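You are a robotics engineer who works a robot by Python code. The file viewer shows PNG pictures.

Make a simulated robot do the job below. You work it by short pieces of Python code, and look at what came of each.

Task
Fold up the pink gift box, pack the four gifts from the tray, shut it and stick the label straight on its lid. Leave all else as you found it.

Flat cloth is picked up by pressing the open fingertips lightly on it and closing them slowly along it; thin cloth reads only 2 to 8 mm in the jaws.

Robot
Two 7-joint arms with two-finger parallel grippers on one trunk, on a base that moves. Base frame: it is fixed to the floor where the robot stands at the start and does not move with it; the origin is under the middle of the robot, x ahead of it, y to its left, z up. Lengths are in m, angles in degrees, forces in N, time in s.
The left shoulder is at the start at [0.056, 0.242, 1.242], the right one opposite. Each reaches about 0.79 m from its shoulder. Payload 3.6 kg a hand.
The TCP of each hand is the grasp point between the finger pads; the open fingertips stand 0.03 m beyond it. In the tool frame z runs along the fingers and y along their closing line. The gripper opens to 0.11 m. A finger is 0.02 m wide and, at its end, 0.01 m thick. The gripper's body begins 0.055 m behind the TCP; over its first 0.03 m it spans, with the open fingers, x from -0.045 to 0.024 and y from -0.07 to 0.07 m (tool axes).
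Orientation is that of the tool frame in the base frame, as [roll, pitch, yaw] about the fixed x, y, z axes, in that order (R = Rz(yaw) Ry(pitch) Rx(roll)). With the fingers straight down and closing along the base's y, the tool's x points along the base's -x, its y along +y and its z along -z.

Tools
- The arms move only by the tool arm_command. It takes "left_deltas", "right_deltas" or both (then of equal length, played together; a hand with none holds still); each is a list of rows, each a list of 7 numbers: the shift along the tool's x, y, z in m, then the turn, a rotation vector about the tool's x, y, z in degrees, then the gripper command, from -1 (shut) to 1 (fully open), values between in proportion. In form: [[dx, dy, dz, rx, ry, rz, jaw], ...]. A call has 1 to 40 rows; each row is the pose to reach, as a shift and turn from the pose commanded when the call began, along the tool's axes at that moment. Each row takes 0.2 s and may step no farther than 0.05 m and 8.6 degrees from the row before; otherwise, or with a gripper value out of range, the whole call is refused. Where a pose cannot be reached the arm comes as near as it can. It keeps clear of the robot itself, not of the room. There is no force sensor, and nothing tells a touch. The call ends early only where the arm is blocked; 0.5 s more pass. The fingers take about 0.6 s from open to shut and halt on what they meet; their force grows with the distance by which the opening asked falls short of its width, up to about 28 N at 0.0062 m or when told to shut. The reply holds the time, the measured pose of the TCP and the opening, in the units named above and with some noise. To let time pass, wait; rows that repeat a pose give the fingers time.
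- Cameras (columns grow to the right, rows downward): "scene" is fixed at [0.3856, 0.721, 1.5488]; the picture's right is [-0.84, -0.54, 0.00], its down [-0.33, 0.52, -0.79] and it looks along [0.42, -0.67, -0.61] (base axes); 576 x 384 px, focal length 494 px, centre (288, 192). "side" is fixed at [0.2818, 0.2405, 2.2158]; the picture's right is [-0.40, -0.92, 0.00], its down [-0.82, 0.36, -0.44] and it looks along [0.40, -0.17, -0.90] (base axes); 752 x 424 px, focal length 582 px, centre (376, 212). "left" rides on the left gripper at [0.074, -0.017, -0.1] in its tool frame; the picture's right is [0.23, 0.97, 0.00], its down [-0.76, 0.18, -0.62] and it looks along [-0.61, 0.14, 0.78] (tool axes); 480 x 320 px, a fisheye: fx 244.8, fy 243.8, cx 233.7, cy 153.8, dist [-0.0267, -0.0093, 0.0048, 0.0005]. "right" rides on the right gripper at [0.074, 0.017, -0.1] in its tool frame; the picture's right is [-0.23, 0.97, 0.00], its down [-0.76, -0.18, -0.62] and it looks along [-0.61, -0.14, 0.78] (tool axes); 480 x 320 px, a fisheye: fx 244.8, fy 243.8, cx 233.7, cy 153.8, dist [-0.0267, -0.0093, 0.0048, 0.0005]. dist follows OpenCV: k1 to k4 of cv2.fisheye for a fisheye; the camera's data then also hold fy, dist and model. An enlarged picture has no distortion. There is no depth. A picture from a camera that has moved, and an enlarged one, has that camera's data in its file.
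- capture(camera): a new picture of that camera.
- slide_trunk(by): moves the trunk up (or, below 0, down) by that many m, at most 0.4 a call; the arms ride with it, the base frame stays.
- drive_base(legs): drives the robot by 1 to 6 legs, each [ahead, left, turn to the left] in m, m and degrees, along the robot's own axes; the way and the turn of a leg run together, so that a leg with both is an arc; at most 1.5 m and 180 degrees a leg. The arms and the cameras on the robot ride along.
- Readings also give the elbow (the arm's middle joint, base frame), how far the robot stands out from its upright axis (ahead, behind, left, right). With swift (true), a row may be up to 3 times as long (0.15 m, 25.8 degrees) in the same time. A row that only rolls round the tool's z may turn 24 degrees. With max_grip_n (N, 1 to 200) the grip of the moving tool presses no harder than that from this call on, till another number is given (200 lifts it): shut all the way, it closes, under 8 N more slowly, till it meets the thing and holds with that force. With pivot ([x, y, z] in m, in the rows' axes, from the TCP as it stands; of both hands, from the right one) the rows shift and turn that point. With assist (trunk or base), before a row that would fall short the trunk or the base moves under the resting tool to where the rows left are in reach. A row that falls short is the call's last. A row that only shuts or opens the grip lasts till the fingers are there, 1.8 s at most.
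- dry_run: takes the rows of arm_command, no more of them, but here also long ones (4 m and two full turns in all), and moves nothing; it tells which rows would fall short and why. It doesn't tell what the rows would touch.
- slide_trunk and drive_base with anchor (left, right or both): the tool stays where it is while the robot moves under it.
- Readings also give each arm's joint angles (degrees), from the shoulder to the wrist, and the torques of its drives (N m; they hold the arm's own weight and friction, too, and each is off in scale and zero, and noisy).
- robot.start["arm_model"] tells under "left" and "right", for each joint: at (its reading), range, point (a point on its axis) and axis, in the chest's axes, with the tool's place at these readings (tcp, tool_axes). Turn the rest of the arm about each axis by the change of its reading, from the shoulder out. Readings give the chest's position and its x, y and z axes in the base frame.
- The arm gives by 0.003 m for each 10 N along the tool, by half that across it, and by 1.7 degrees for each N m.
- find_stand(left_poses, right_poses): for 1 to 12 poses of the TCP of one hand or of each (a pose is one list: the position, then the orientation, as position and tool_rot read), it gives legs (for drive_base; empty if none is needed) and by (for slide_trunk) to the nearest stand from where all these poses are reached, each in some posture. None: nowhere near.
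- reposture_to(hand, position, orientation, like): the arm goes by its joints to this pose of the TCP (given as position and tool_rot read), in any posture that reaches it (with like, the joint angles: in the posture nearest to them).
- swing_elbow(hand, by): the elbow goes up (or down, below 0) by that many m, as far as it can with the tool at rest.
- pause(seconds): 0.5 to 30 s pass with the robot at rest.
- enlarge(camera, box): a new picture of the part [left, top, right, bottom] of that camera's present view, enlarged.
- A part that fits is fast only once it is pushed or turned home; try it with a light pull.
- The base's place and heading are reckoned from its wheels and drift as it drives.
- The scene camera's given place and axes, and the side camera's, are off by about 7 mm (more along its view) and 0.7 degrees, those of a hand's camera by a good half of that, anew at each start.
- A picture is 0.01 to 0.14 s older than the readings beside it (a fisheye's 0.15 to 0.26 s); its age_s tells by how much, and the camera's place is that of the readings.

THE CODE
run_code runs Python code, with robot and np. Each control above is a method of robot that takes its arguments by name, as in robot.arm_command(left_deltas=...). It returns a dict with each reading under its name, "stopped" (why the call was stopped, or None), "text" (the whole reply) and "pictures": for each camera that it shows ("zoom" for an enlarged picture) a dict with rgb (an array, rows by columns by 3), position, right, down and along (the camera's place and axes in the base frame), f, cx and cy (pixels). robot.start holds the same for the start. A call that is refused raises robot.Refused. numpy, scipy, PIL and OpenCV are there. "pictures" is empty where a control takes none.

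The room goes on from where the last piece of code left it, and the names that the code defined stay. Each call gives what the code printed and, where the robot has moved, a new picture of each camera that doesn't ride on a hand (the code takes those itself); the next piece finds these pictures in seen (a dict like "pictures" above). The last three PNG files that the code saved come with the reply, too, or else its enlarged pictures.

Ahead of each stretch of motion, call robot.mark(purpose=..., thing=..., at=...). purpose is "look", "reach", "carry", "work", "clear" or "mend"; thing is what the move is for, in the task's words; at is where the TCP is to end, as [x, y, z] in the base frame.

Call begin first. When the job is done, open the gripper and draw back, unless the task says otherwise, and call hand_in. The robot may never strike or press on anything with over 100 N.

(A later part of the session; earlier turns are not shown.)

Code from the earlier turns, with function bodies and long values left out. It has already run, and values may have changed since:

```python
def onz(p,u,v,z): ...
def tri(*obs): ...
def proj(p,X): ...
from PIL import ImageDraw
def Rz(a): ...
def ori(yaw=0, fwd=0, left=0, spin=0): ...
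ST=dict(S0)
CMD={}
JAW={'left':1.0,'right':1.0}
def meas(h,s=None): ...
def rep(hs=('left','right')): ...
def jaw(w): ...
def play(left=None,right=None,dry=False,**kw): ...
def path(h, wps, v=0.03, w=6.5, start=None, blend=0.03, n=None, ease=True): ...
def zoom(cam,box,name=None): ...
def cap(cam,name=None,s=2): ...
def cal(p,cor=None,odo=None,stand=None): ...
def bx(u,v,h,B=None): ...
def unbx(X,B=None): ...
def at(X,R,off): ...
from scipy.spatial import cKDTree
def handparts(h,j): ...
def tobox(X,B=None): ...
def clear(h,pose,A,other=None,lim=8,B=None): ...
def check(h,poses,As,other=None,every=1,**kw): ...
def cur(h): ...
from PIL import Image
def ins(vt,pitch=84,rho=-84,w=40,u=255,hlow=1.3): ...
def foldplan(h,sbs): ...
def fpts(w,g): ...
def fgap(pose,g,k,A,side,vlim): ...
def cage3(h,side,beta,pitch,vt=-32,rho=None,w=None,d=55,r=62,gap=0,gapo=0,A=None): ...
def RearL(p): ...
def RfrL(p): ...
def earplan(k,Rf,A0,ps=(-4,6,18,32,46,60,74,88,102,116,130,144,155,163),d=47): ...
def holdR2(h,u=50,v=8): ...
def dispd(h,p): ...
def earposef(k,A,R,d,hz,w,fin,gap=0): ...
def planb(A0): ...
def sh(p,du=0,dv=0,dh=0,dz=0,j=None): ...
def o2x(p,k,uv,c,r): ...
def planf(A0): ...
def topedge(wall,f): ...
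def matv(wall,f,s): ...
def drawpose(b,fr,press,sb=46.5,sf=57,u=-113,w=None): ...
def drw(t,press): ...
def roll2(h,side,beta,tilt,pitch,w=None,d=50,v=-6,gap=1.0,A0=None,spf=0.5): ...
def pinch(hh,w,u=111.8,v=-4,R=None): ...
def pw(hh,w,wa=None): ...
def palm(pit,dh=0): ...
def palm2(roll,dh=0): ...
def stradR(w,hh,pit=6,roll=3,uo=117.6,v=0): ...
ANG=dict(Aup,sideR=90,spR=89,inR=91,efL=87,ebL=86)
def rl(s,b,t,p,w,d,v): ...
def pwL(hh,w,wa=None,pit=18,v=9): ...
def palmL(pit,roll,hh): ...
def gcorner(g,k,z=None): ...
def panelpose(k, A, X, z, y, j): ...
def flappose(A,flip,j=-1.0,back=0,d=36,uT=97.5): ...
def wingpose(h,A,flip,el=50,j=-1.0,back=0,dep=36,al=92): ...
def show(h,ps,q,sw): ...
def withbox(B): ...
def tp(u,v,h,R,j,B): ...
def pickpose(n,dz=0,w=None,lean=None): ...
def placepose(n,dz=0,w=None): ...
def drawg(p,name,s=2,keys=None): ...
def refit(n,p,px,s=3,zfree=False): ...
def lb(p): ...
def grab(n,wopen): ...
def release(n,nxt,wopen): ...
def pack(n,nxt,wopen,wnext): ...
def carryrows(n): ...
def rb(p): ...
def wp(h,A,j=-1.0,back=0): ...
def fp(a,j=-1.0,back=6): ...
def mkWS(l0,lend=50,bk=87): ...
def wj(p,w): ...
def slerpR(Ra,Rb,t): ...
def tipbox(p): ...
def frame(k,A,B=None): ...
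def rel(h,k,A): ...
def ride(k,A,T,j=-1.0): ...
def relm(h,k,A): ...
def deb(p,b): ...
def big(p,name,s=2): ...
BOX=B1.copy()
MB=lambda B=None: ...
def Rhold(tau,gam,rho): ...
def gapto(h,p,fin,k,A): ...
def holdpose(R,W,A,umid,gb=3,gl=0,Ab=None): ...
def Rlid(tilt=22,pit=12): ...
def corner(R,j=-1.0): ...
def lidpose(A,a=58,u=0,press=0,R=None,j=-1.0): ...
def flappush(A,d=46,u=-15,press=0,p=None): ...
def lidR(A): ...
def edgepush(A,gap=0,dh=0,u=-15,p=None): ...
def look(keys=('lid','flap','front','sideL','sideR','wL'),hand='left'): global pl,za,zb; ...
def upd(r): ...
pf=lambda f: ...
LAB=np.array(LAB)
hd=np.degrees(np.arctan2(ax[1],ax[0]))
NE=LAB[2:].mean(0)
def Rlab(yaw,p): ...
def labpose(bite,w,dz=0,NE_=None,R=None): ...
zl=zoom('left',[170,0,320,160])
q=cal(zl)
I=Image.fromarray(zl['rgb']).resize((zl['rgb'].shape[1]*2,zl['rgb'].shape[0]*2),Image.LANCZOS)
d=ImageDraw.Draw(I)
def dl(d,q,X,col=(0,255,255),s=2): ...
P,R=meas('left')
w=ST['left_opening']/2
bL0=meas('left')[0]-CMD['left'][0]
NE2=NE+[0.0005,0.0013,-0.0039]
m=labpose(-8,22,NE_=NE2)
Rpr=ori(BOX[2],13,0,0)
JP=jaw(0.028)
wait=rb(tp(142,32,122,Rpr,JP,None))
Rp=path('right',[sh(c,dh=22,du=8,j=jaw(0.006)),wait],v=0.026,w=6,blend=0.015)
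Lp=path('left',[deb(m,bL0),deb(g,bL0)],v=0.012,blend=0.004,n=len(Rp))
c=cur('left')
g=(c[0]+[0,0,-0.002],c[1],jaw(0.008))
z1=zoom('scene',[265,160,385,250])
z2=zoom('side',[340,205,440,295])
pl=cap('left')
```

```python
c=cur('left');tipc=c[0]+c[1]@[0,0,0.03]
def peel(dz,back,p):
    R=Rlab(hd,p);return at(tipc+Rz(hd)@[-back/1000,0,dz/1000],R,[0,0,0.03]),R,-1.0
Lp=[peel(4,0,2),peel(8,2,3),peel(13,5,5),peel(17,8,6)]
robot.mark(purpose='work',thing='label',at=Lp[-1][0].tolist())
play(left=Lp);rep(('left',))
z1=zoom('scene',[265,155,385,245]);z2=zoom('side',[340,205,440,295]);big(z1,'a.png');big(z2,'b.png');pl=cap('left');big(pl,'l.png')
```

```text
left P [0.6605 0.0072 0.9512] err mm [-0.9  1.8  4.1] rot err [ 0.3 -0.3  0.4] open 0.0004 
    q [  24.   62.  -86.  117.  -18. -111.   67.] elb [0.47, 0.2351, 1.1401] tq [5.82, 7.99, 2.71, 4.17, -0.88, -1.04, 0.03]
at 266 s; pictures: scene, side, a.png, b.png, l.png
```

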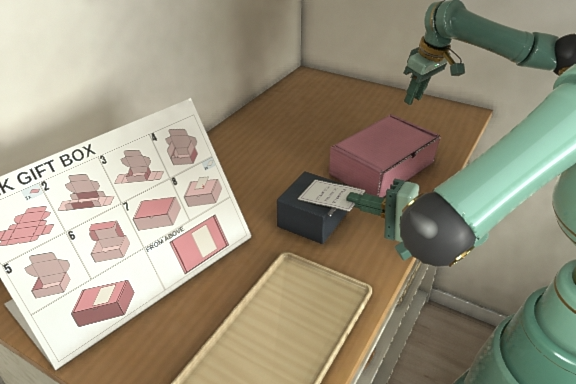

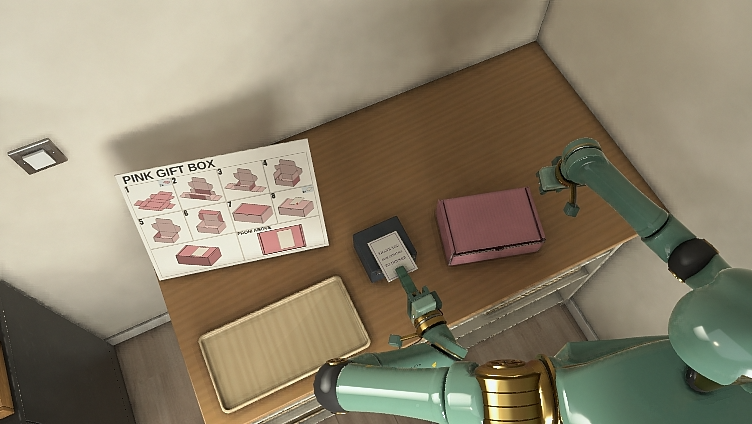

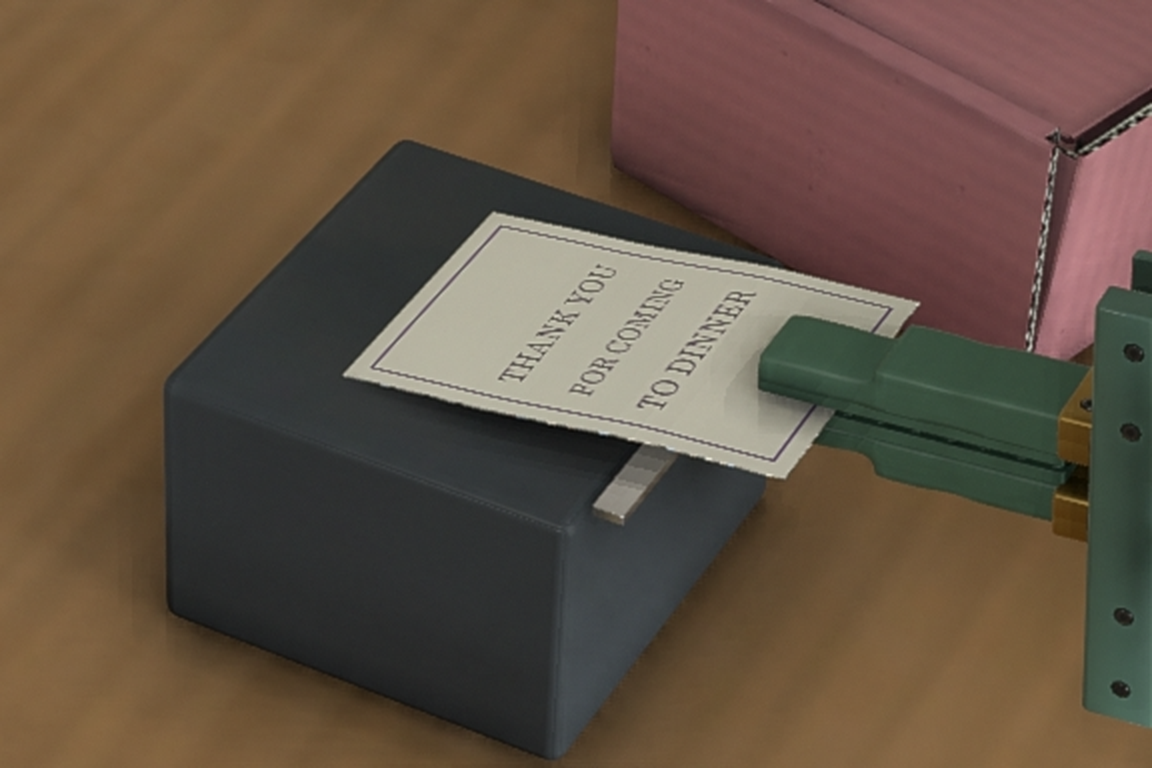

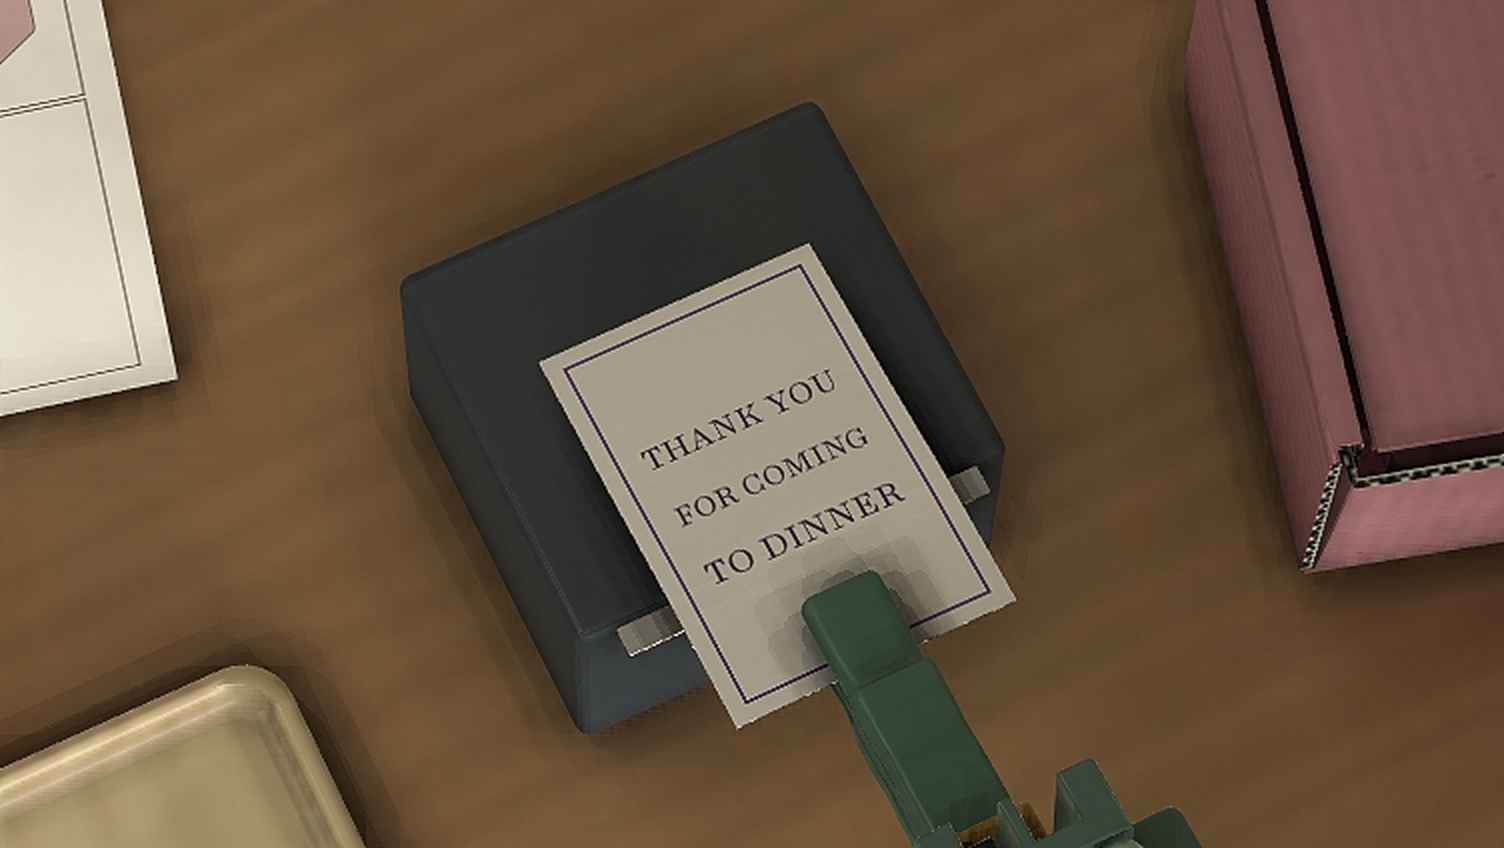

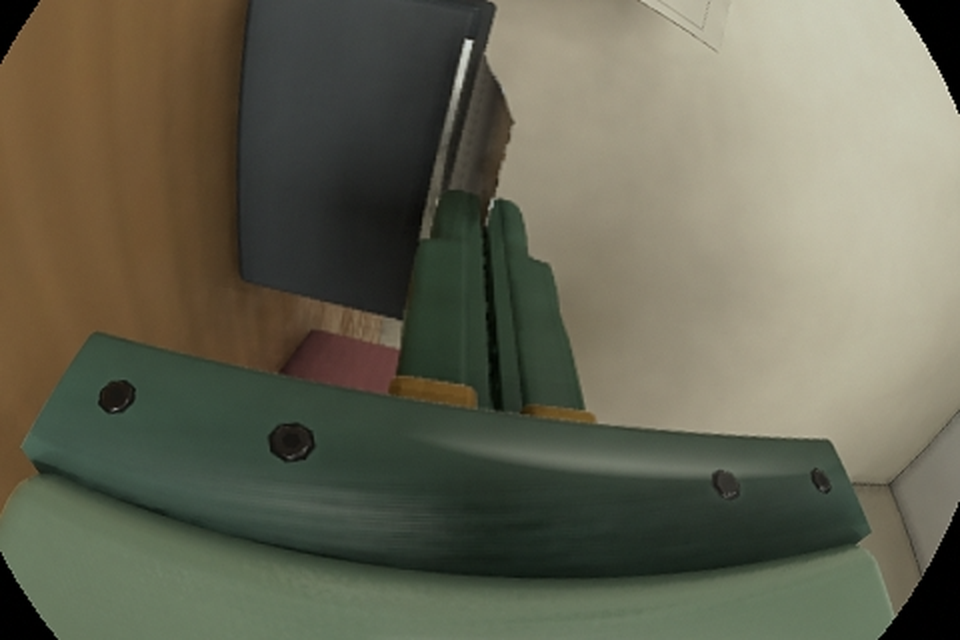

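```python
def tri2(pa,pb,A,B):
    qa,qb=cal(pa),cal(pb);out=[]
    for a,b in zip(A,B):
        X,e=tri((qa,a[0]/2-.25,a[1]/2-.25),(qb,b[0]/2-.25,b[1]/2-.25));out.append(X)
    return np.array(out)
LB_=tri2(z1,z2,[(343,375),(493,212),(921,303),(784,479)],[(540,361),(808,243),(1016,600),(739,728)])
P,R=meas('left');R=CMD['left'][1];LT=(LB_-P)@R*1000;print(LB_,'\n',LT.round(1))
ax=LT[:2].mean(0)-LT[2:].mean(0);print('yaw in hand',np.degrees(np.arctan2(ax[0],ax[2])))
za=zoom('side',[430,180,555,270]);zb=zoom('scene',[325,105,445,205]);big(za,'a.png');big(zb,'b.png')
```

```text
[[ 0.7838  0.0478  0.9357]
 [ 0.7856 -0.0273  0.9364]
 [ 0.6728 -0.0309  0.951 ]
 [ 0.671   0.0443  0.9506]] 
 [[ 36.8  -2.4 125.4]
 [-38.3  -1.8 124.9]
 [-38.5   1.   11.1]
 [ 36.8   0.6  11.6]]
yaw in hand 0.05120975092231139
at 266 s; pictures: a.png, b.png
```

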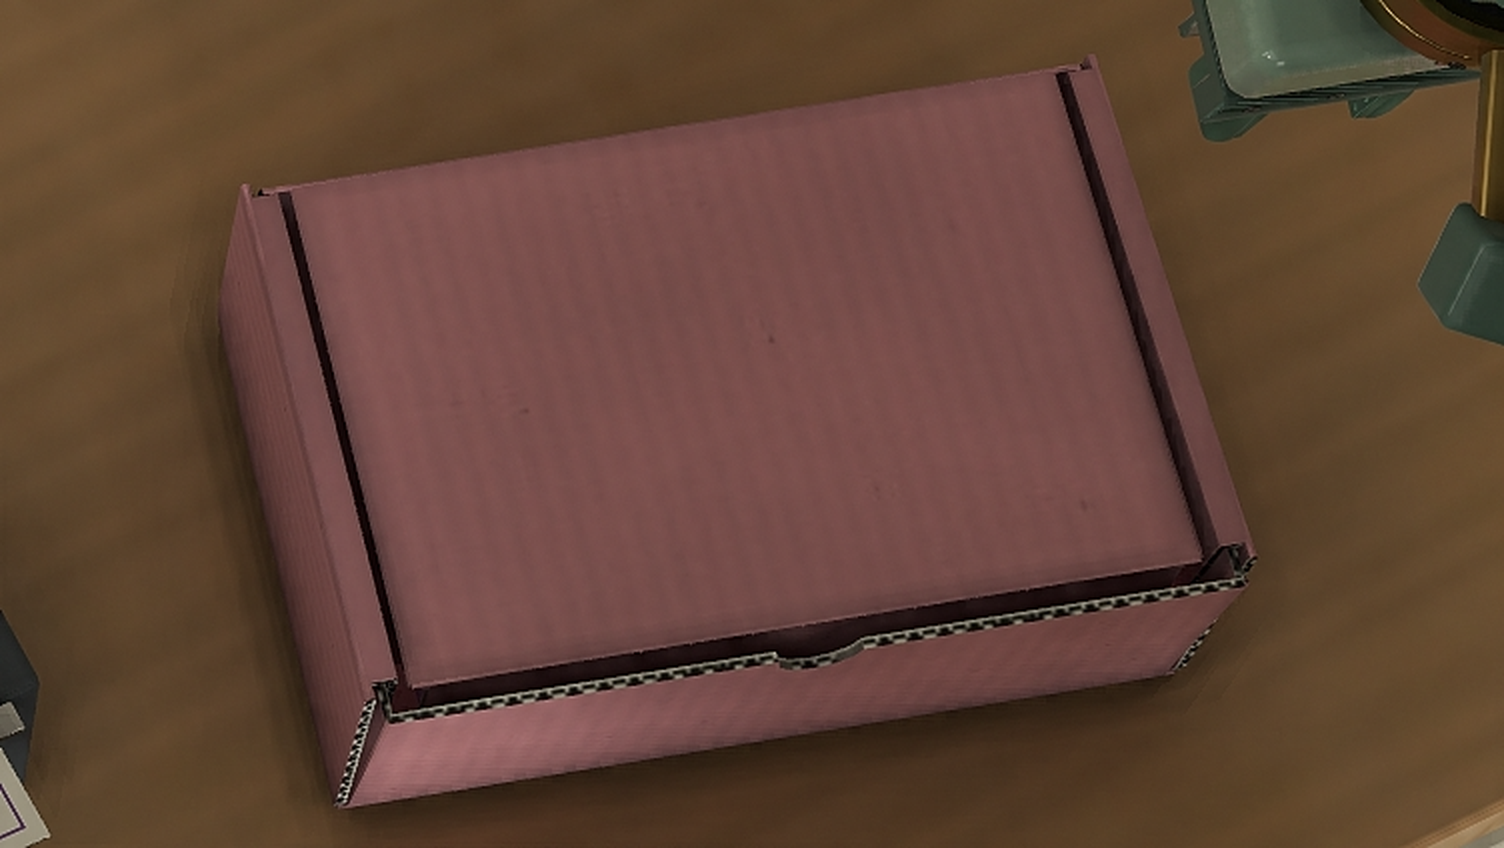

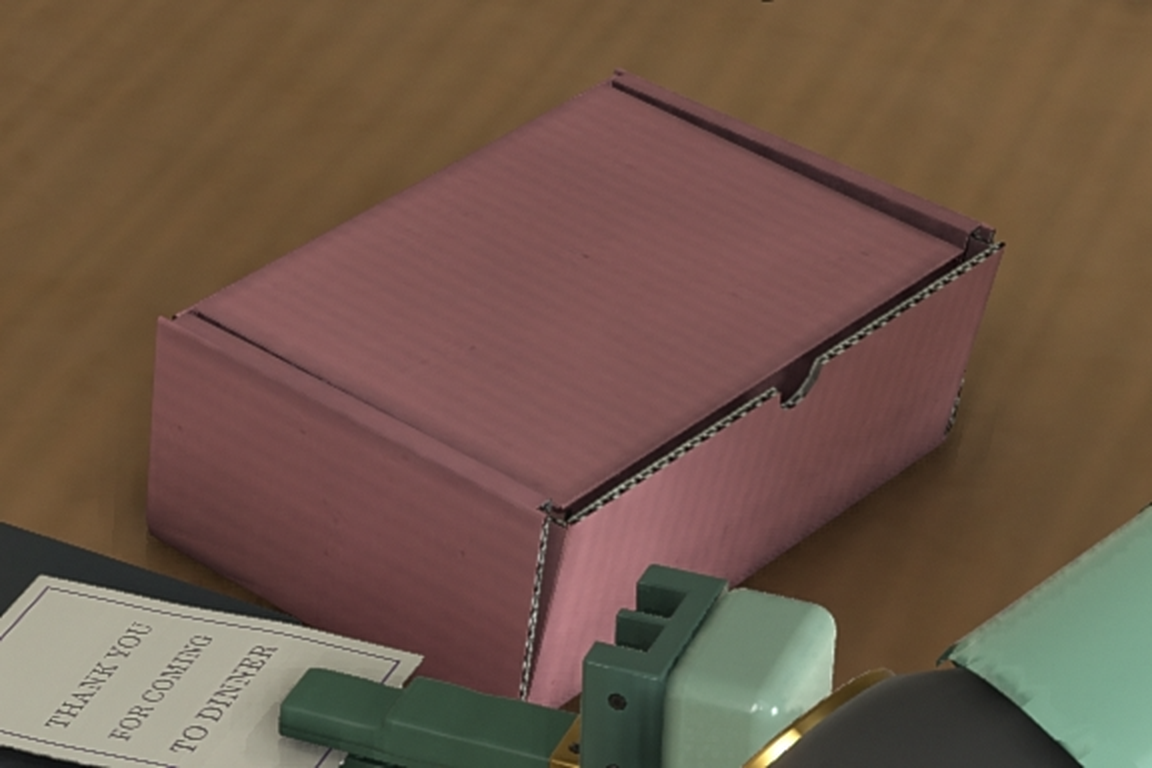

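```python
LID=tri2(zb,za,[(197,308),(612,81),(965,253),(561,506)],[(290,192),(1057,72),(1202,561),(410,686)]);print(LID,'\n',tobox(LID).round(1))
q=cal(za);L2=np.array([onz(q,a/2-.25,b/2-.25,z) for (a,b),z in zip([(290,192),(1057,72),(1202,561),(410,686)],[0.940,0.940,0.9365,0.9365])]);U=tobox(L2);print(U.round(1))
print('yaws',[round(np.degrees(np.arctan2(*(U[i]-U[j])[[1,0]])),2) for i,j in((1,0),(2,3))],[round(-np.degrees(np.arctan2(*(U[i]-U[j])[[0,1]])),2) for i,j in((0,3),(1,2))])
def layp(h,p,u=20.8,v=-38.5,yaw=None):
    R=Rlab(BOX[2] if yaw is None else yaw,p);return tp(u,v,h,R,-1.0,None)
c=(meas('left')[0],CMD['left'][1],-1.0)
hov=layp(116,5)
w1=(c[0]+[-0.006,-0.004,0.034],Rlab(hd,4),-1.0);w2=layp(126,4,u=-10)
Lp=path('left',[w1,w2,hov],start=c,v=0.028,blend=0.02);print(len(Lp))
check('left',Lp+[layp(94,8)],ANG,other=cur('right'),lim=14)
LB4=np.array([-0.0005,0.0025,0.0035]);bL0=meas('left')[0]-CMD['left'][0]
Lpc=[deb(p,LB4) for p in Lp]
r=play(left=Lpc+[deb(layp(94,8),LB4),deb(layp(96,8,v=-66),LB4)],dry=True)
```

```text
[[ 0.8103 -0.1666  0.9413]
 [ 0.7597 -0.3661  0.9416]
 [ 0.6262 -0.332   0.935 ]
 [ 0.6766 -0.133   0.9373]] 
 [[-103.2   67.    81.3]
 [ 102.7   65.3   81.6]
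 [ 101.3  -72.5   75. ]
 [-104.   -70.8   77.3]]
[[-103.    68.    80. ]
 [ 103.1   66.8   80. ]
 [ 100.7  -72.8   76.5]
 [-103.8  -70.5   76.5]]
yaws [np.float64(-0.32), np.float64(-0.63)] [np.float64(-0.33), np.float64(-0.98)]
13
l 0 {'f-/disp': 13.2}
l 13 {'f-/front': 6.6, 'f-/lid': 5.7, 'f-/flap': 8.0}
every row is in reach
at 266 s; pictures: scene, side
```

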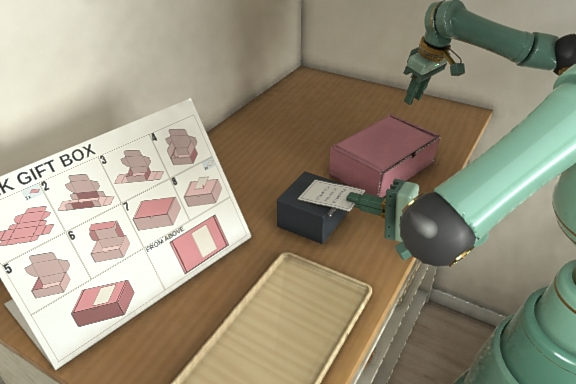

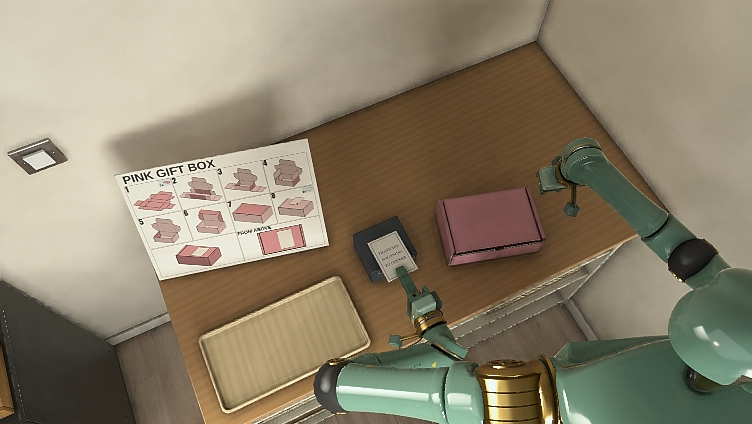

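```python
BOX=np.r_[bx(-0.8,-2.0,0)[:2],BOX[2]-0.52];print(BOX)
hov=layp(114,5,u=19.2,v=-38.5)
w2=layp(126,4,u=-12)
Lp=path('left',[w1,w2,hov],start=c,v=0.028,blend=0.02)
robot.mark(purpose='carry',thing='label',at=hov[0].tolist())
play(left=[deb(p,LB4) for p in Lp]);rep(('left',))
za=zoom('side',[450,180,555,270]);zb=zoom('scene',[335,105,445,195]);big(za,'a.png');big(zb,'b.png');pl=cap('left');big(pl,'l.png')
```

```text
[  0.7189  -0.2496 -14.2601]
left P [ 0.6509 -0.249   0.979 ] err mm [2.5 4.9 5.9] rot err [-0.1 -0.3  0.5] open 0.0004 
    q [  38.   29.  -90.  108.  -17. -107.   43.] elb [0.5155, 0.0721, 1.0621] tq [10.39, 0.52, 3.26, 5.14, -0.9, -0.76, 0.08]
at 269 s; pictures: scene, side, a.png, b.png, l.png
```

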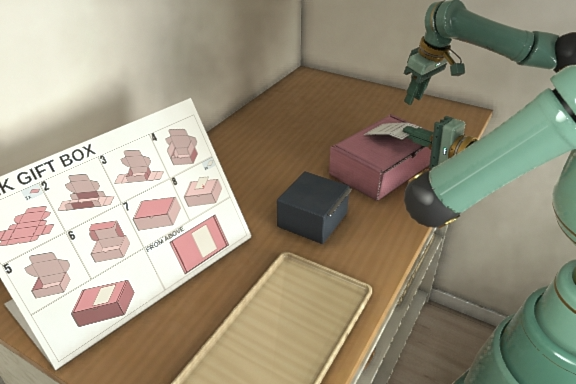

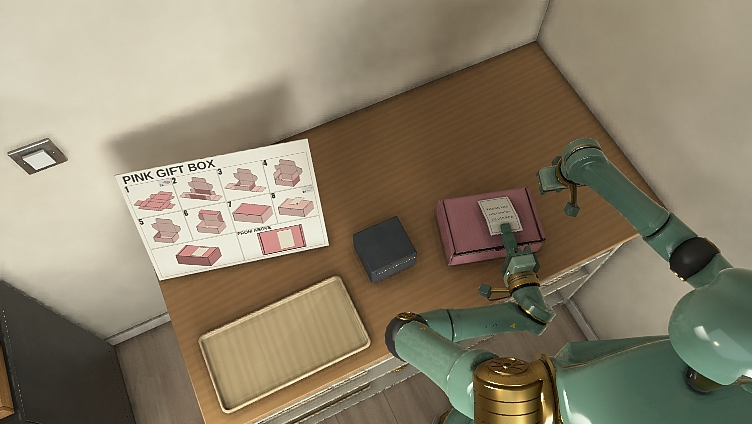

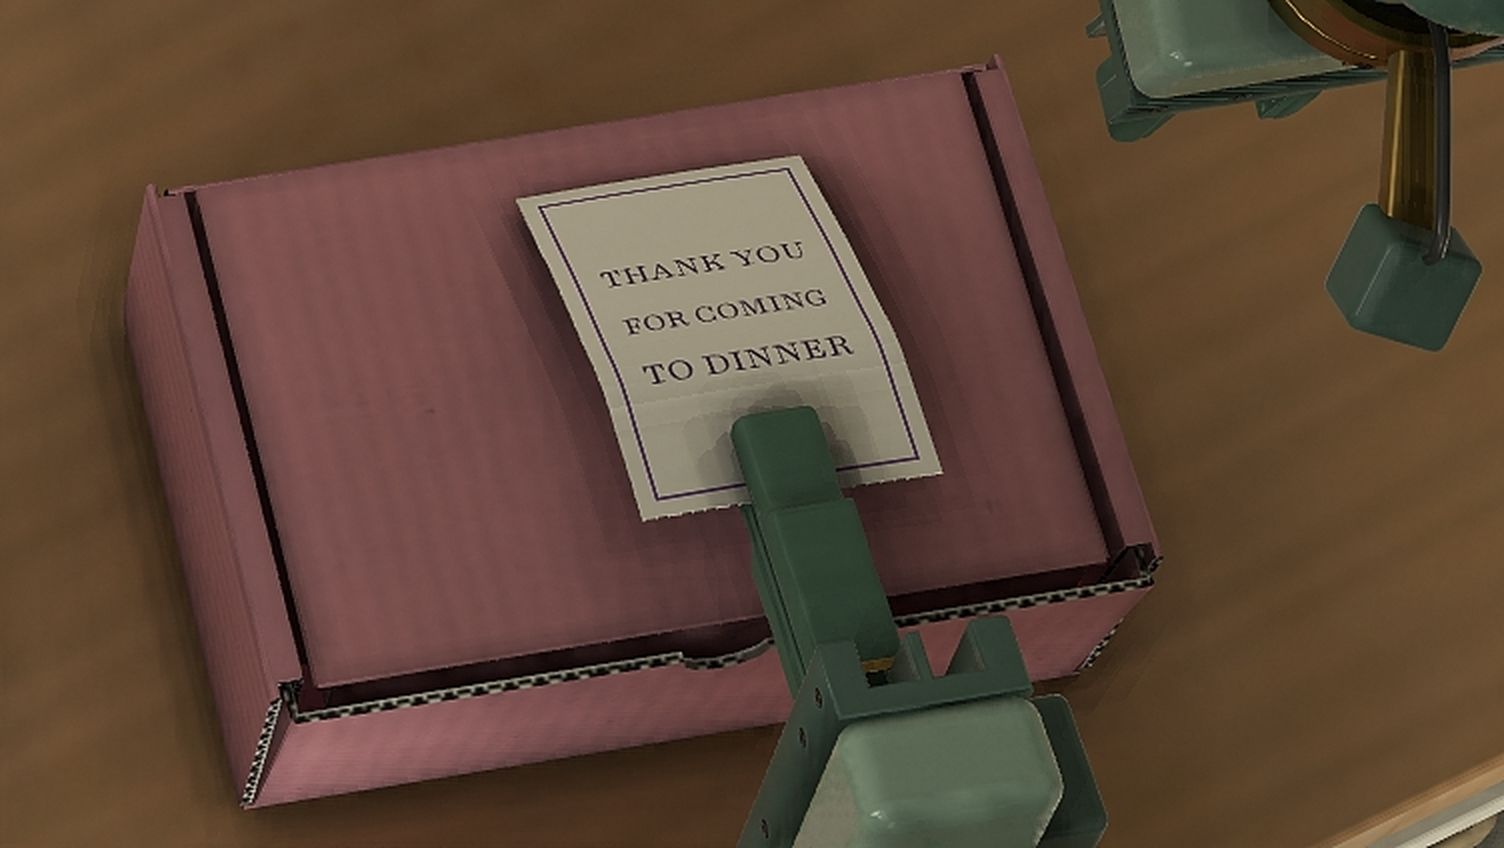

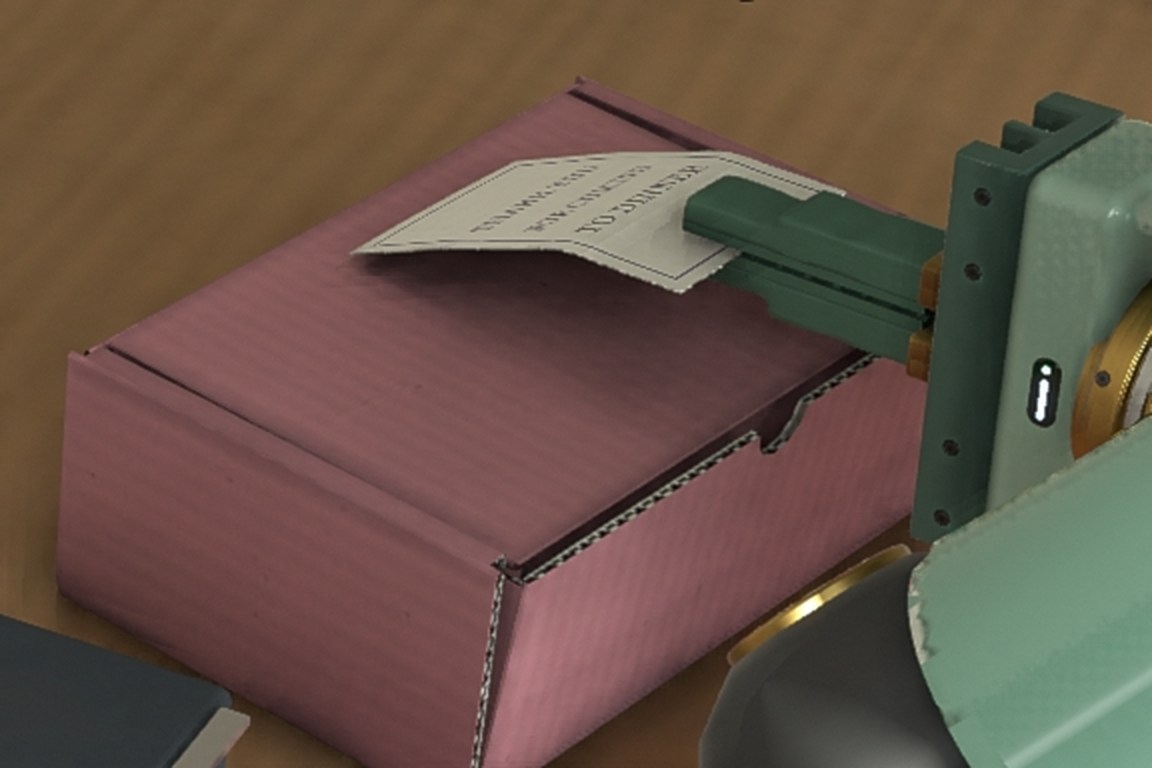

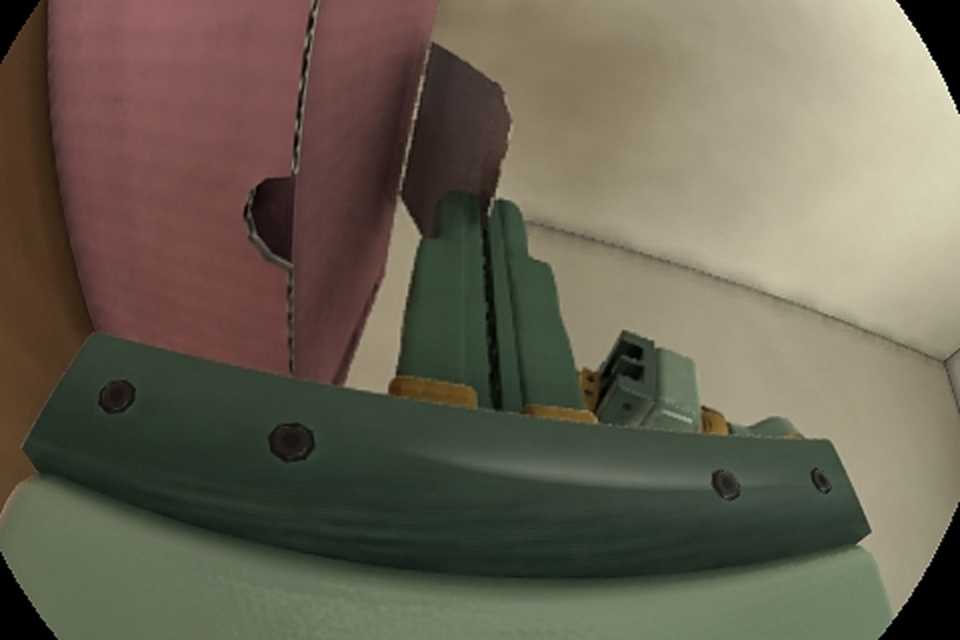

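```python
LB_=tri2(zb,za,[(351,253),(515,162),(846,192),(680,292)],[(516,199),(800,155),(943,473),(642,521)]);U=tobox(LB_);print(U.round(1))
print('far edge',np.degrees(np.arctan2(*(U[1]-U[0])[[1,0]])),'near edge',np.degrees(np.arctan2(*(U[2]-U[3])[[1,0]])),'axis',-np.degrees(np.arctan2(*(U[:2].mean(0)-U[2:].mean(0))[[0,1]])))
P,R=meas('left');print(unbx(P+R@[0,0,0.03]),((LB_-P)@R*1000).round(1))
LID=tri2(zb,za,[(107,344),(569,90)],[(196,192),(962,72)]);print(tobox(LID).round(1))
```

```text
[[-22.1  51.1  83.5]
 [ 54.   51.9  82.5]
 [ 54.1 -55.  116.6]
 [-22.3 -55.3 117.2]]
far edge 0.5740107424946355 near edge 0.27285027967555964 axis 0.0017802031963322685
[ 15.9277 -36.1662 116.5418] [[ 37.3 -25.8 120. ]
 [-38.7 -26.8 120.3]
 [-38.   -1.5  11. ]
 [ 38.4  -0.9  11.2]]
[[-102.8   69.4   79.7]
 [ 102.8   69.1   81. ]]
at 269 s; pictures: none, as the robot has not moved
```

```python
bL0=meas('left')[0]-CMD['left'][0];yw=BOX[2]-0.3
Lp=[layp(h,p,u=20.2,v=v,yaw=yw) for h,p,v in((116,5,-32),(113.5,5,-30.8),(107,7,-33.3),(100,9,-35.4),(95,10.5,-36.3),(93,11,-36.6))]
Lp[0]=layp(116,5,u=19.5,v=-32,yaw=yw)
print(clear('left',Lp[-1],ANG,lim=10))
robot.mark(purpose='carry',thing='label',at=Lp[-1][0].tolist())
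play(left=[deb(p,bL0) for p in Lp]);rep(('left',))
P,R=meas('left');print(unbx(P+R@[0,0,0.03]))
za=zoom('side',[450,180,555,270]);zb=zoom('scene',[335,105,445,195]);big(za,'a.png');big(zb,'b.png');pl=cap('left');big(pl,'l.png')
```

```text
{'f-/front': 7.7, 'f-/lid': 4.7, 'f-/flap': 8.7}
left P [ 0.6504 -0.2538  0.9559] err mm [2.9 3.8 3.1] rot err [ 0.1 -0.3  0.3] open 0.0004 
    q [  38.   28.  -90.  106.  -12. -105.   42.] elb [0.5165, 0.0685, 1.0636] tq [11.06, 0.65, 3.44, 5.03, -0.88, -0.76, 0.07]
[ 20.9442 -35.8882  90.33  ]
at 271 s; pictures: scene, side, a.png, b.png, l.png
```

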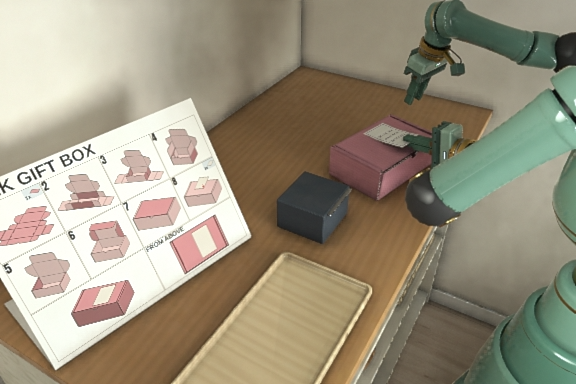

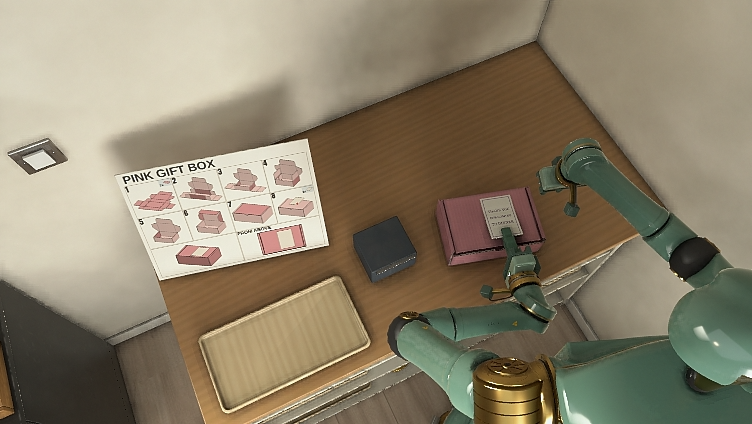

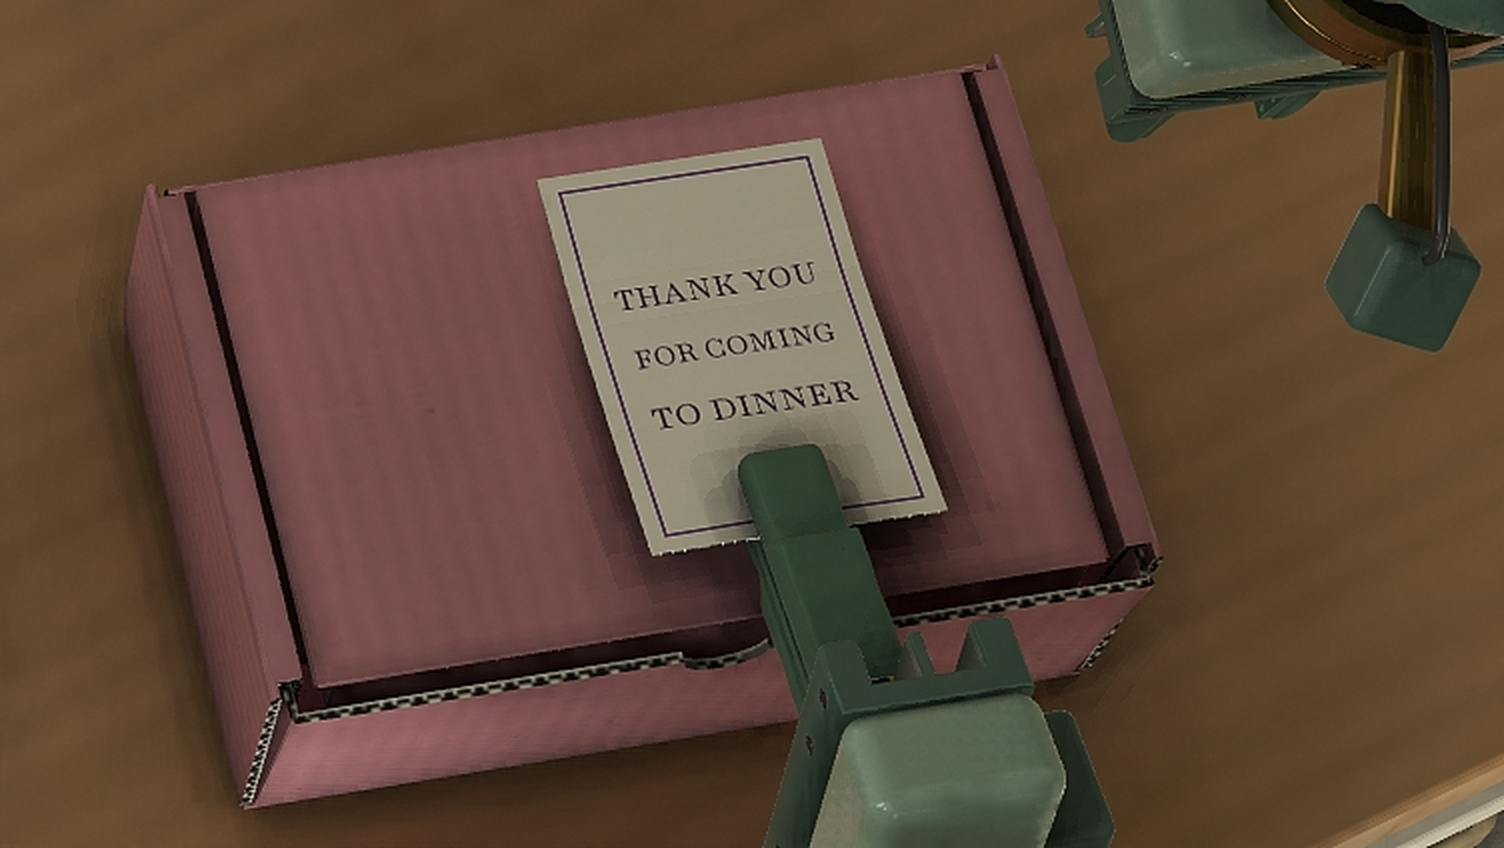

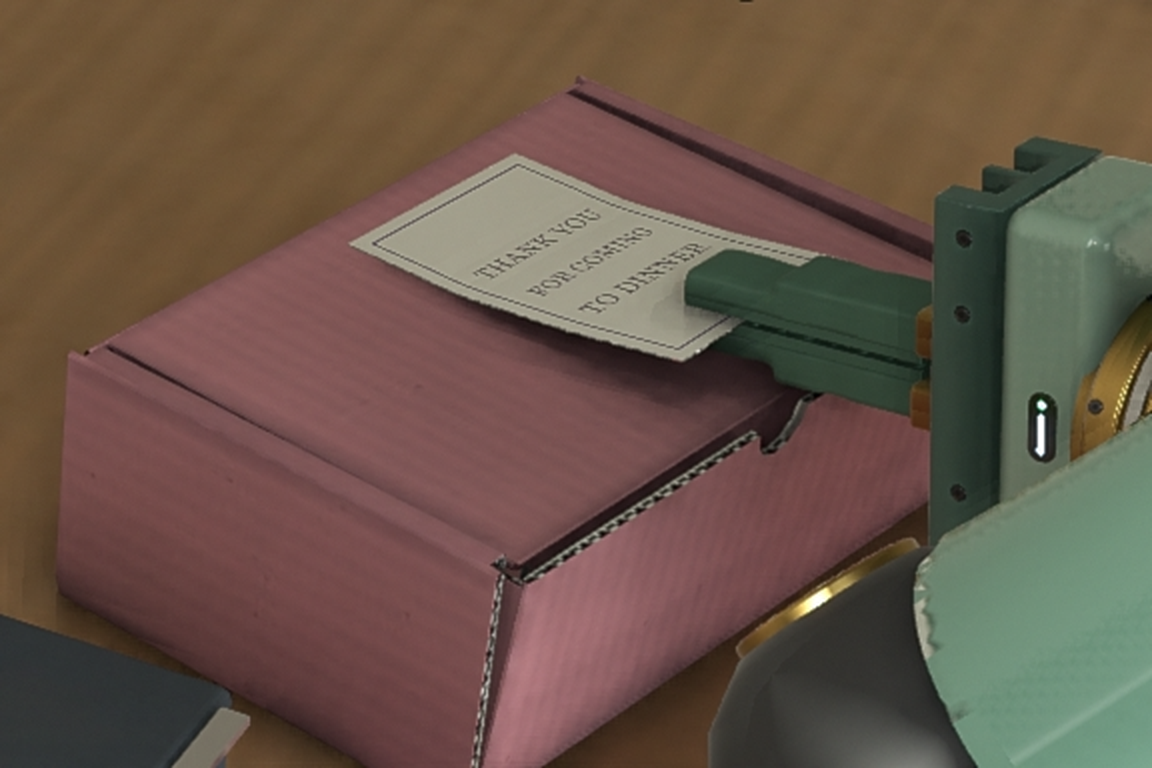

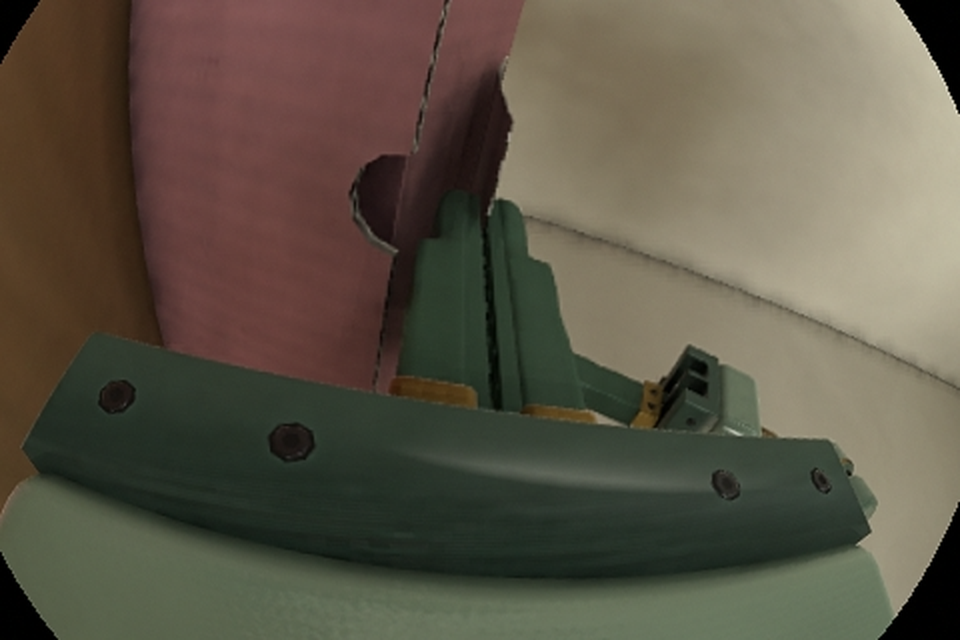

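```python
U=tobox(tri2(zb,za,[(349,244),(516,154),(682,361)],[(537,180),(821,138),(651,555)]));print(U.round(1))
q=cal(za);V=tobox(np.array([onz(q,a/2-.25,b/2-.25,z) for (a,b),z in zip([(537,180),(821,138),(947,511),(651,555)],[0.9405,0.9405,0.954,0.954])]));print(V.round(1))
print('far',np.degrees(np.arctan2(*(V[1]-V[0])[[1,0]])),'near',np.degrees(np.arctan2(*(V[2]-V[3])[[1,0]])),'axis',-np.degrees(np.arctan2(*(V[:2].mean(0)-V[2:].mean(0))[[0,1]])))
hl=lambda v: 80.2+(v-67)*(80.2-76.8)/138   # lid top
def pressp(v,dh,u=20.5): return at(bx(u,v,hl(v)+dh),Rpr,[0.0088,0,0.0296]),Rpr,JP
Rp=path('right',[pressp(43,32,u=60),pressp(43,14),pressp(43,4)],v=0.026,blend=0.015)
cL=(meas('left')[0],CMD['left'][1],-1.0)
check('right',Rp+[pressp(43,0)],ANG,other=cL,lim=8);print(len(Rp))
play(right=[rb(p) for p in Rp+[pressp(43,-3),pressp(0,-3),pressp(-48,-3)]],dry=True)
```

```text
[[-14.7  57.2  80.7]
 [ 61.4  56.9  80.2]
 [-15.6 -55.3  93.2]]
[[-14.7  57.3  80.5]
 [ 61.3  56.9  80.5]
 [ 60.  -56.5  94. ]
 [-15.8 -55.7  94. ]]
far -0.35060645978558597 near -0.592020509500552 axis -0.60550638072967
r 6 {'f+/lid': 3.1, 'f-/lid': 3.1}
r 7 {'f+/back': 7.8, 'f+/lid': -0.9, 'f-/back': 7.5, 'f-/lid': -0.9}
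7
right hand would fall short: row 6, 7, 8 (row 6: joint 2 at its end (1 is at the shoulder); short by 0.007 m and 0.0 degrees; another posture of the arm reaches the last pose; with assist the robot looks for a place from which the rows are in reach)
at 271 s; pictures: scene, side
```

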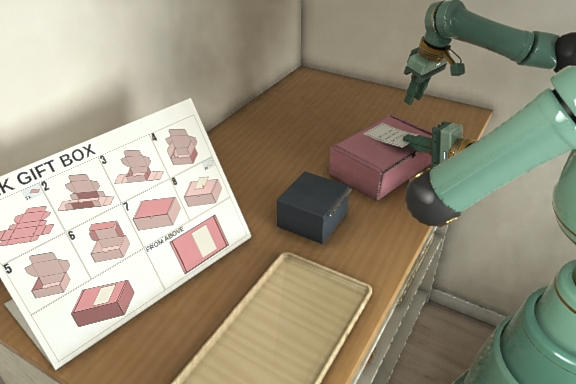

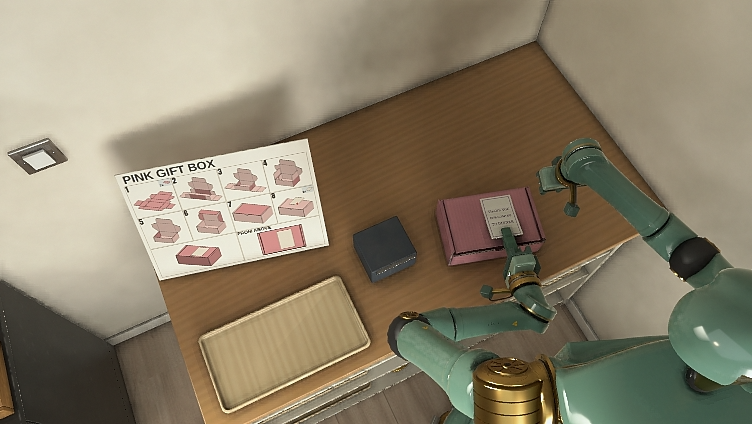

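```python
def pressp(v,dh,u=22.7): return at(bx(u,v,hl(v)+dh),Rpr,[0.0088,0,0.0296]),Rpr,JP
for pit in(17,20,23):
    Rpr=ori(BOX[2],pit,0,0)
    Rp=path('right',[pressp(39,32,u=60),pressp(39,14),pressp(39,4)],v=0.026,blend=0.015)
    T=cKDTree(np.concatenate([cL[0]+v@cL[1].T for v in handparts('left',-1.0).values()]));p=pressp(39,-3)
    print(pit,{n:round(T.query(p[0]+v@p[1].T)[0].min()*1000) for n,v in handparts('right',JP).items()})
    play(right=[rb(p) for p in Rp+[pressp(39,-3),pressp(0,-3),pressp(-48,-3)]],dry=True)
```

```text
17 {'f+': 62, 'f-': 62, 'body': 63, 'wrist': 83, 'cam': 20}
every row is in reach
20 {'f+': 59, 'f-': 60, 'body': 59, 'wrist': 75, 'cam': 12}
every row is in reach
23 {'f+': 57, 'f-': 57, 'body': 55, 'wrist': 67, 'cam': 4}
every row is in reach
at 271 s; pictures: scene, side
```

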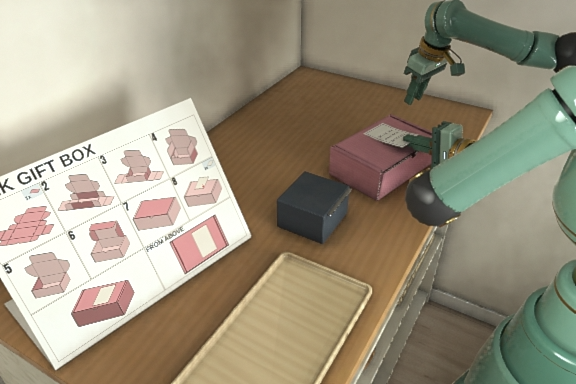

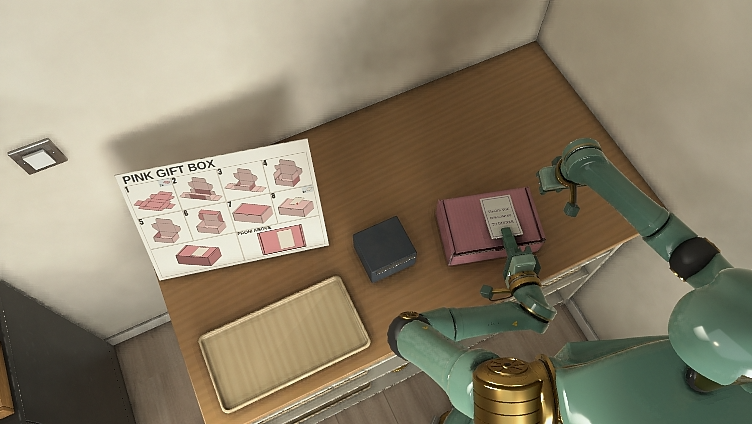

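```python
Rpr=ori(BOX[2]+15,17,0,0)
Rp=path('right',[pressp(39,32,u=62),pressp(39,14),pressp(39,3)],v=0.026,blend=0.015)+[pressp(39,-1),pressp(39,-3.5)]
print([min(round(T.query(p[0]+v@p[1].T)[0].min()*1000) for n,v in handparts('right',JP).items()) for p in Rp])
r=play(right=[rb(p) for p in Rp],dry=True)
if 'every row' in r['text']:
    robot.mark(purpose='work',thing='label',at=Rp[-1][0].tolist())
    play(right=[rb(p) for p in Rp]);rep()
    za=zoom('side',[450,180,555,270]);zb=zoom('scene',[335,105,445,195]);big(zb,'b.png');pr=cap('right');big(pr,'r.png')
```

```text
[83, 70, 58, 47, 35, 27, 23, 20, 19]
every row is in reach
left P [ 0.6502 -0.2543  0.9558] err mm [2.7 3.3 3. ] rot err [-0.  -0.5  0.4] open 0.0004 
    q [  38.   28.  -90.  106.  -12. -105.   42.] elb [0.5159, 0.0696, 1.0612] tq [10.62, 0.22, 3.39, 5.28, -0.92, -0.81, 0.0]
right P [ 0.7512 -0.2818  0.9718] err mm [-1.3  0.6  4.9] rot err [-0.3 -0.3  0.2] open 0.0279 
    q [ 62. -20. -56.  41.  56. -92.  57.] elb [0.4372, -0.409, 1.1689] tq [10.16, -6.61, 1.49, 1.92, 0.76, 0.01, 0.17]
at 272 s; pictures: scene, side, b.png, r.png
```

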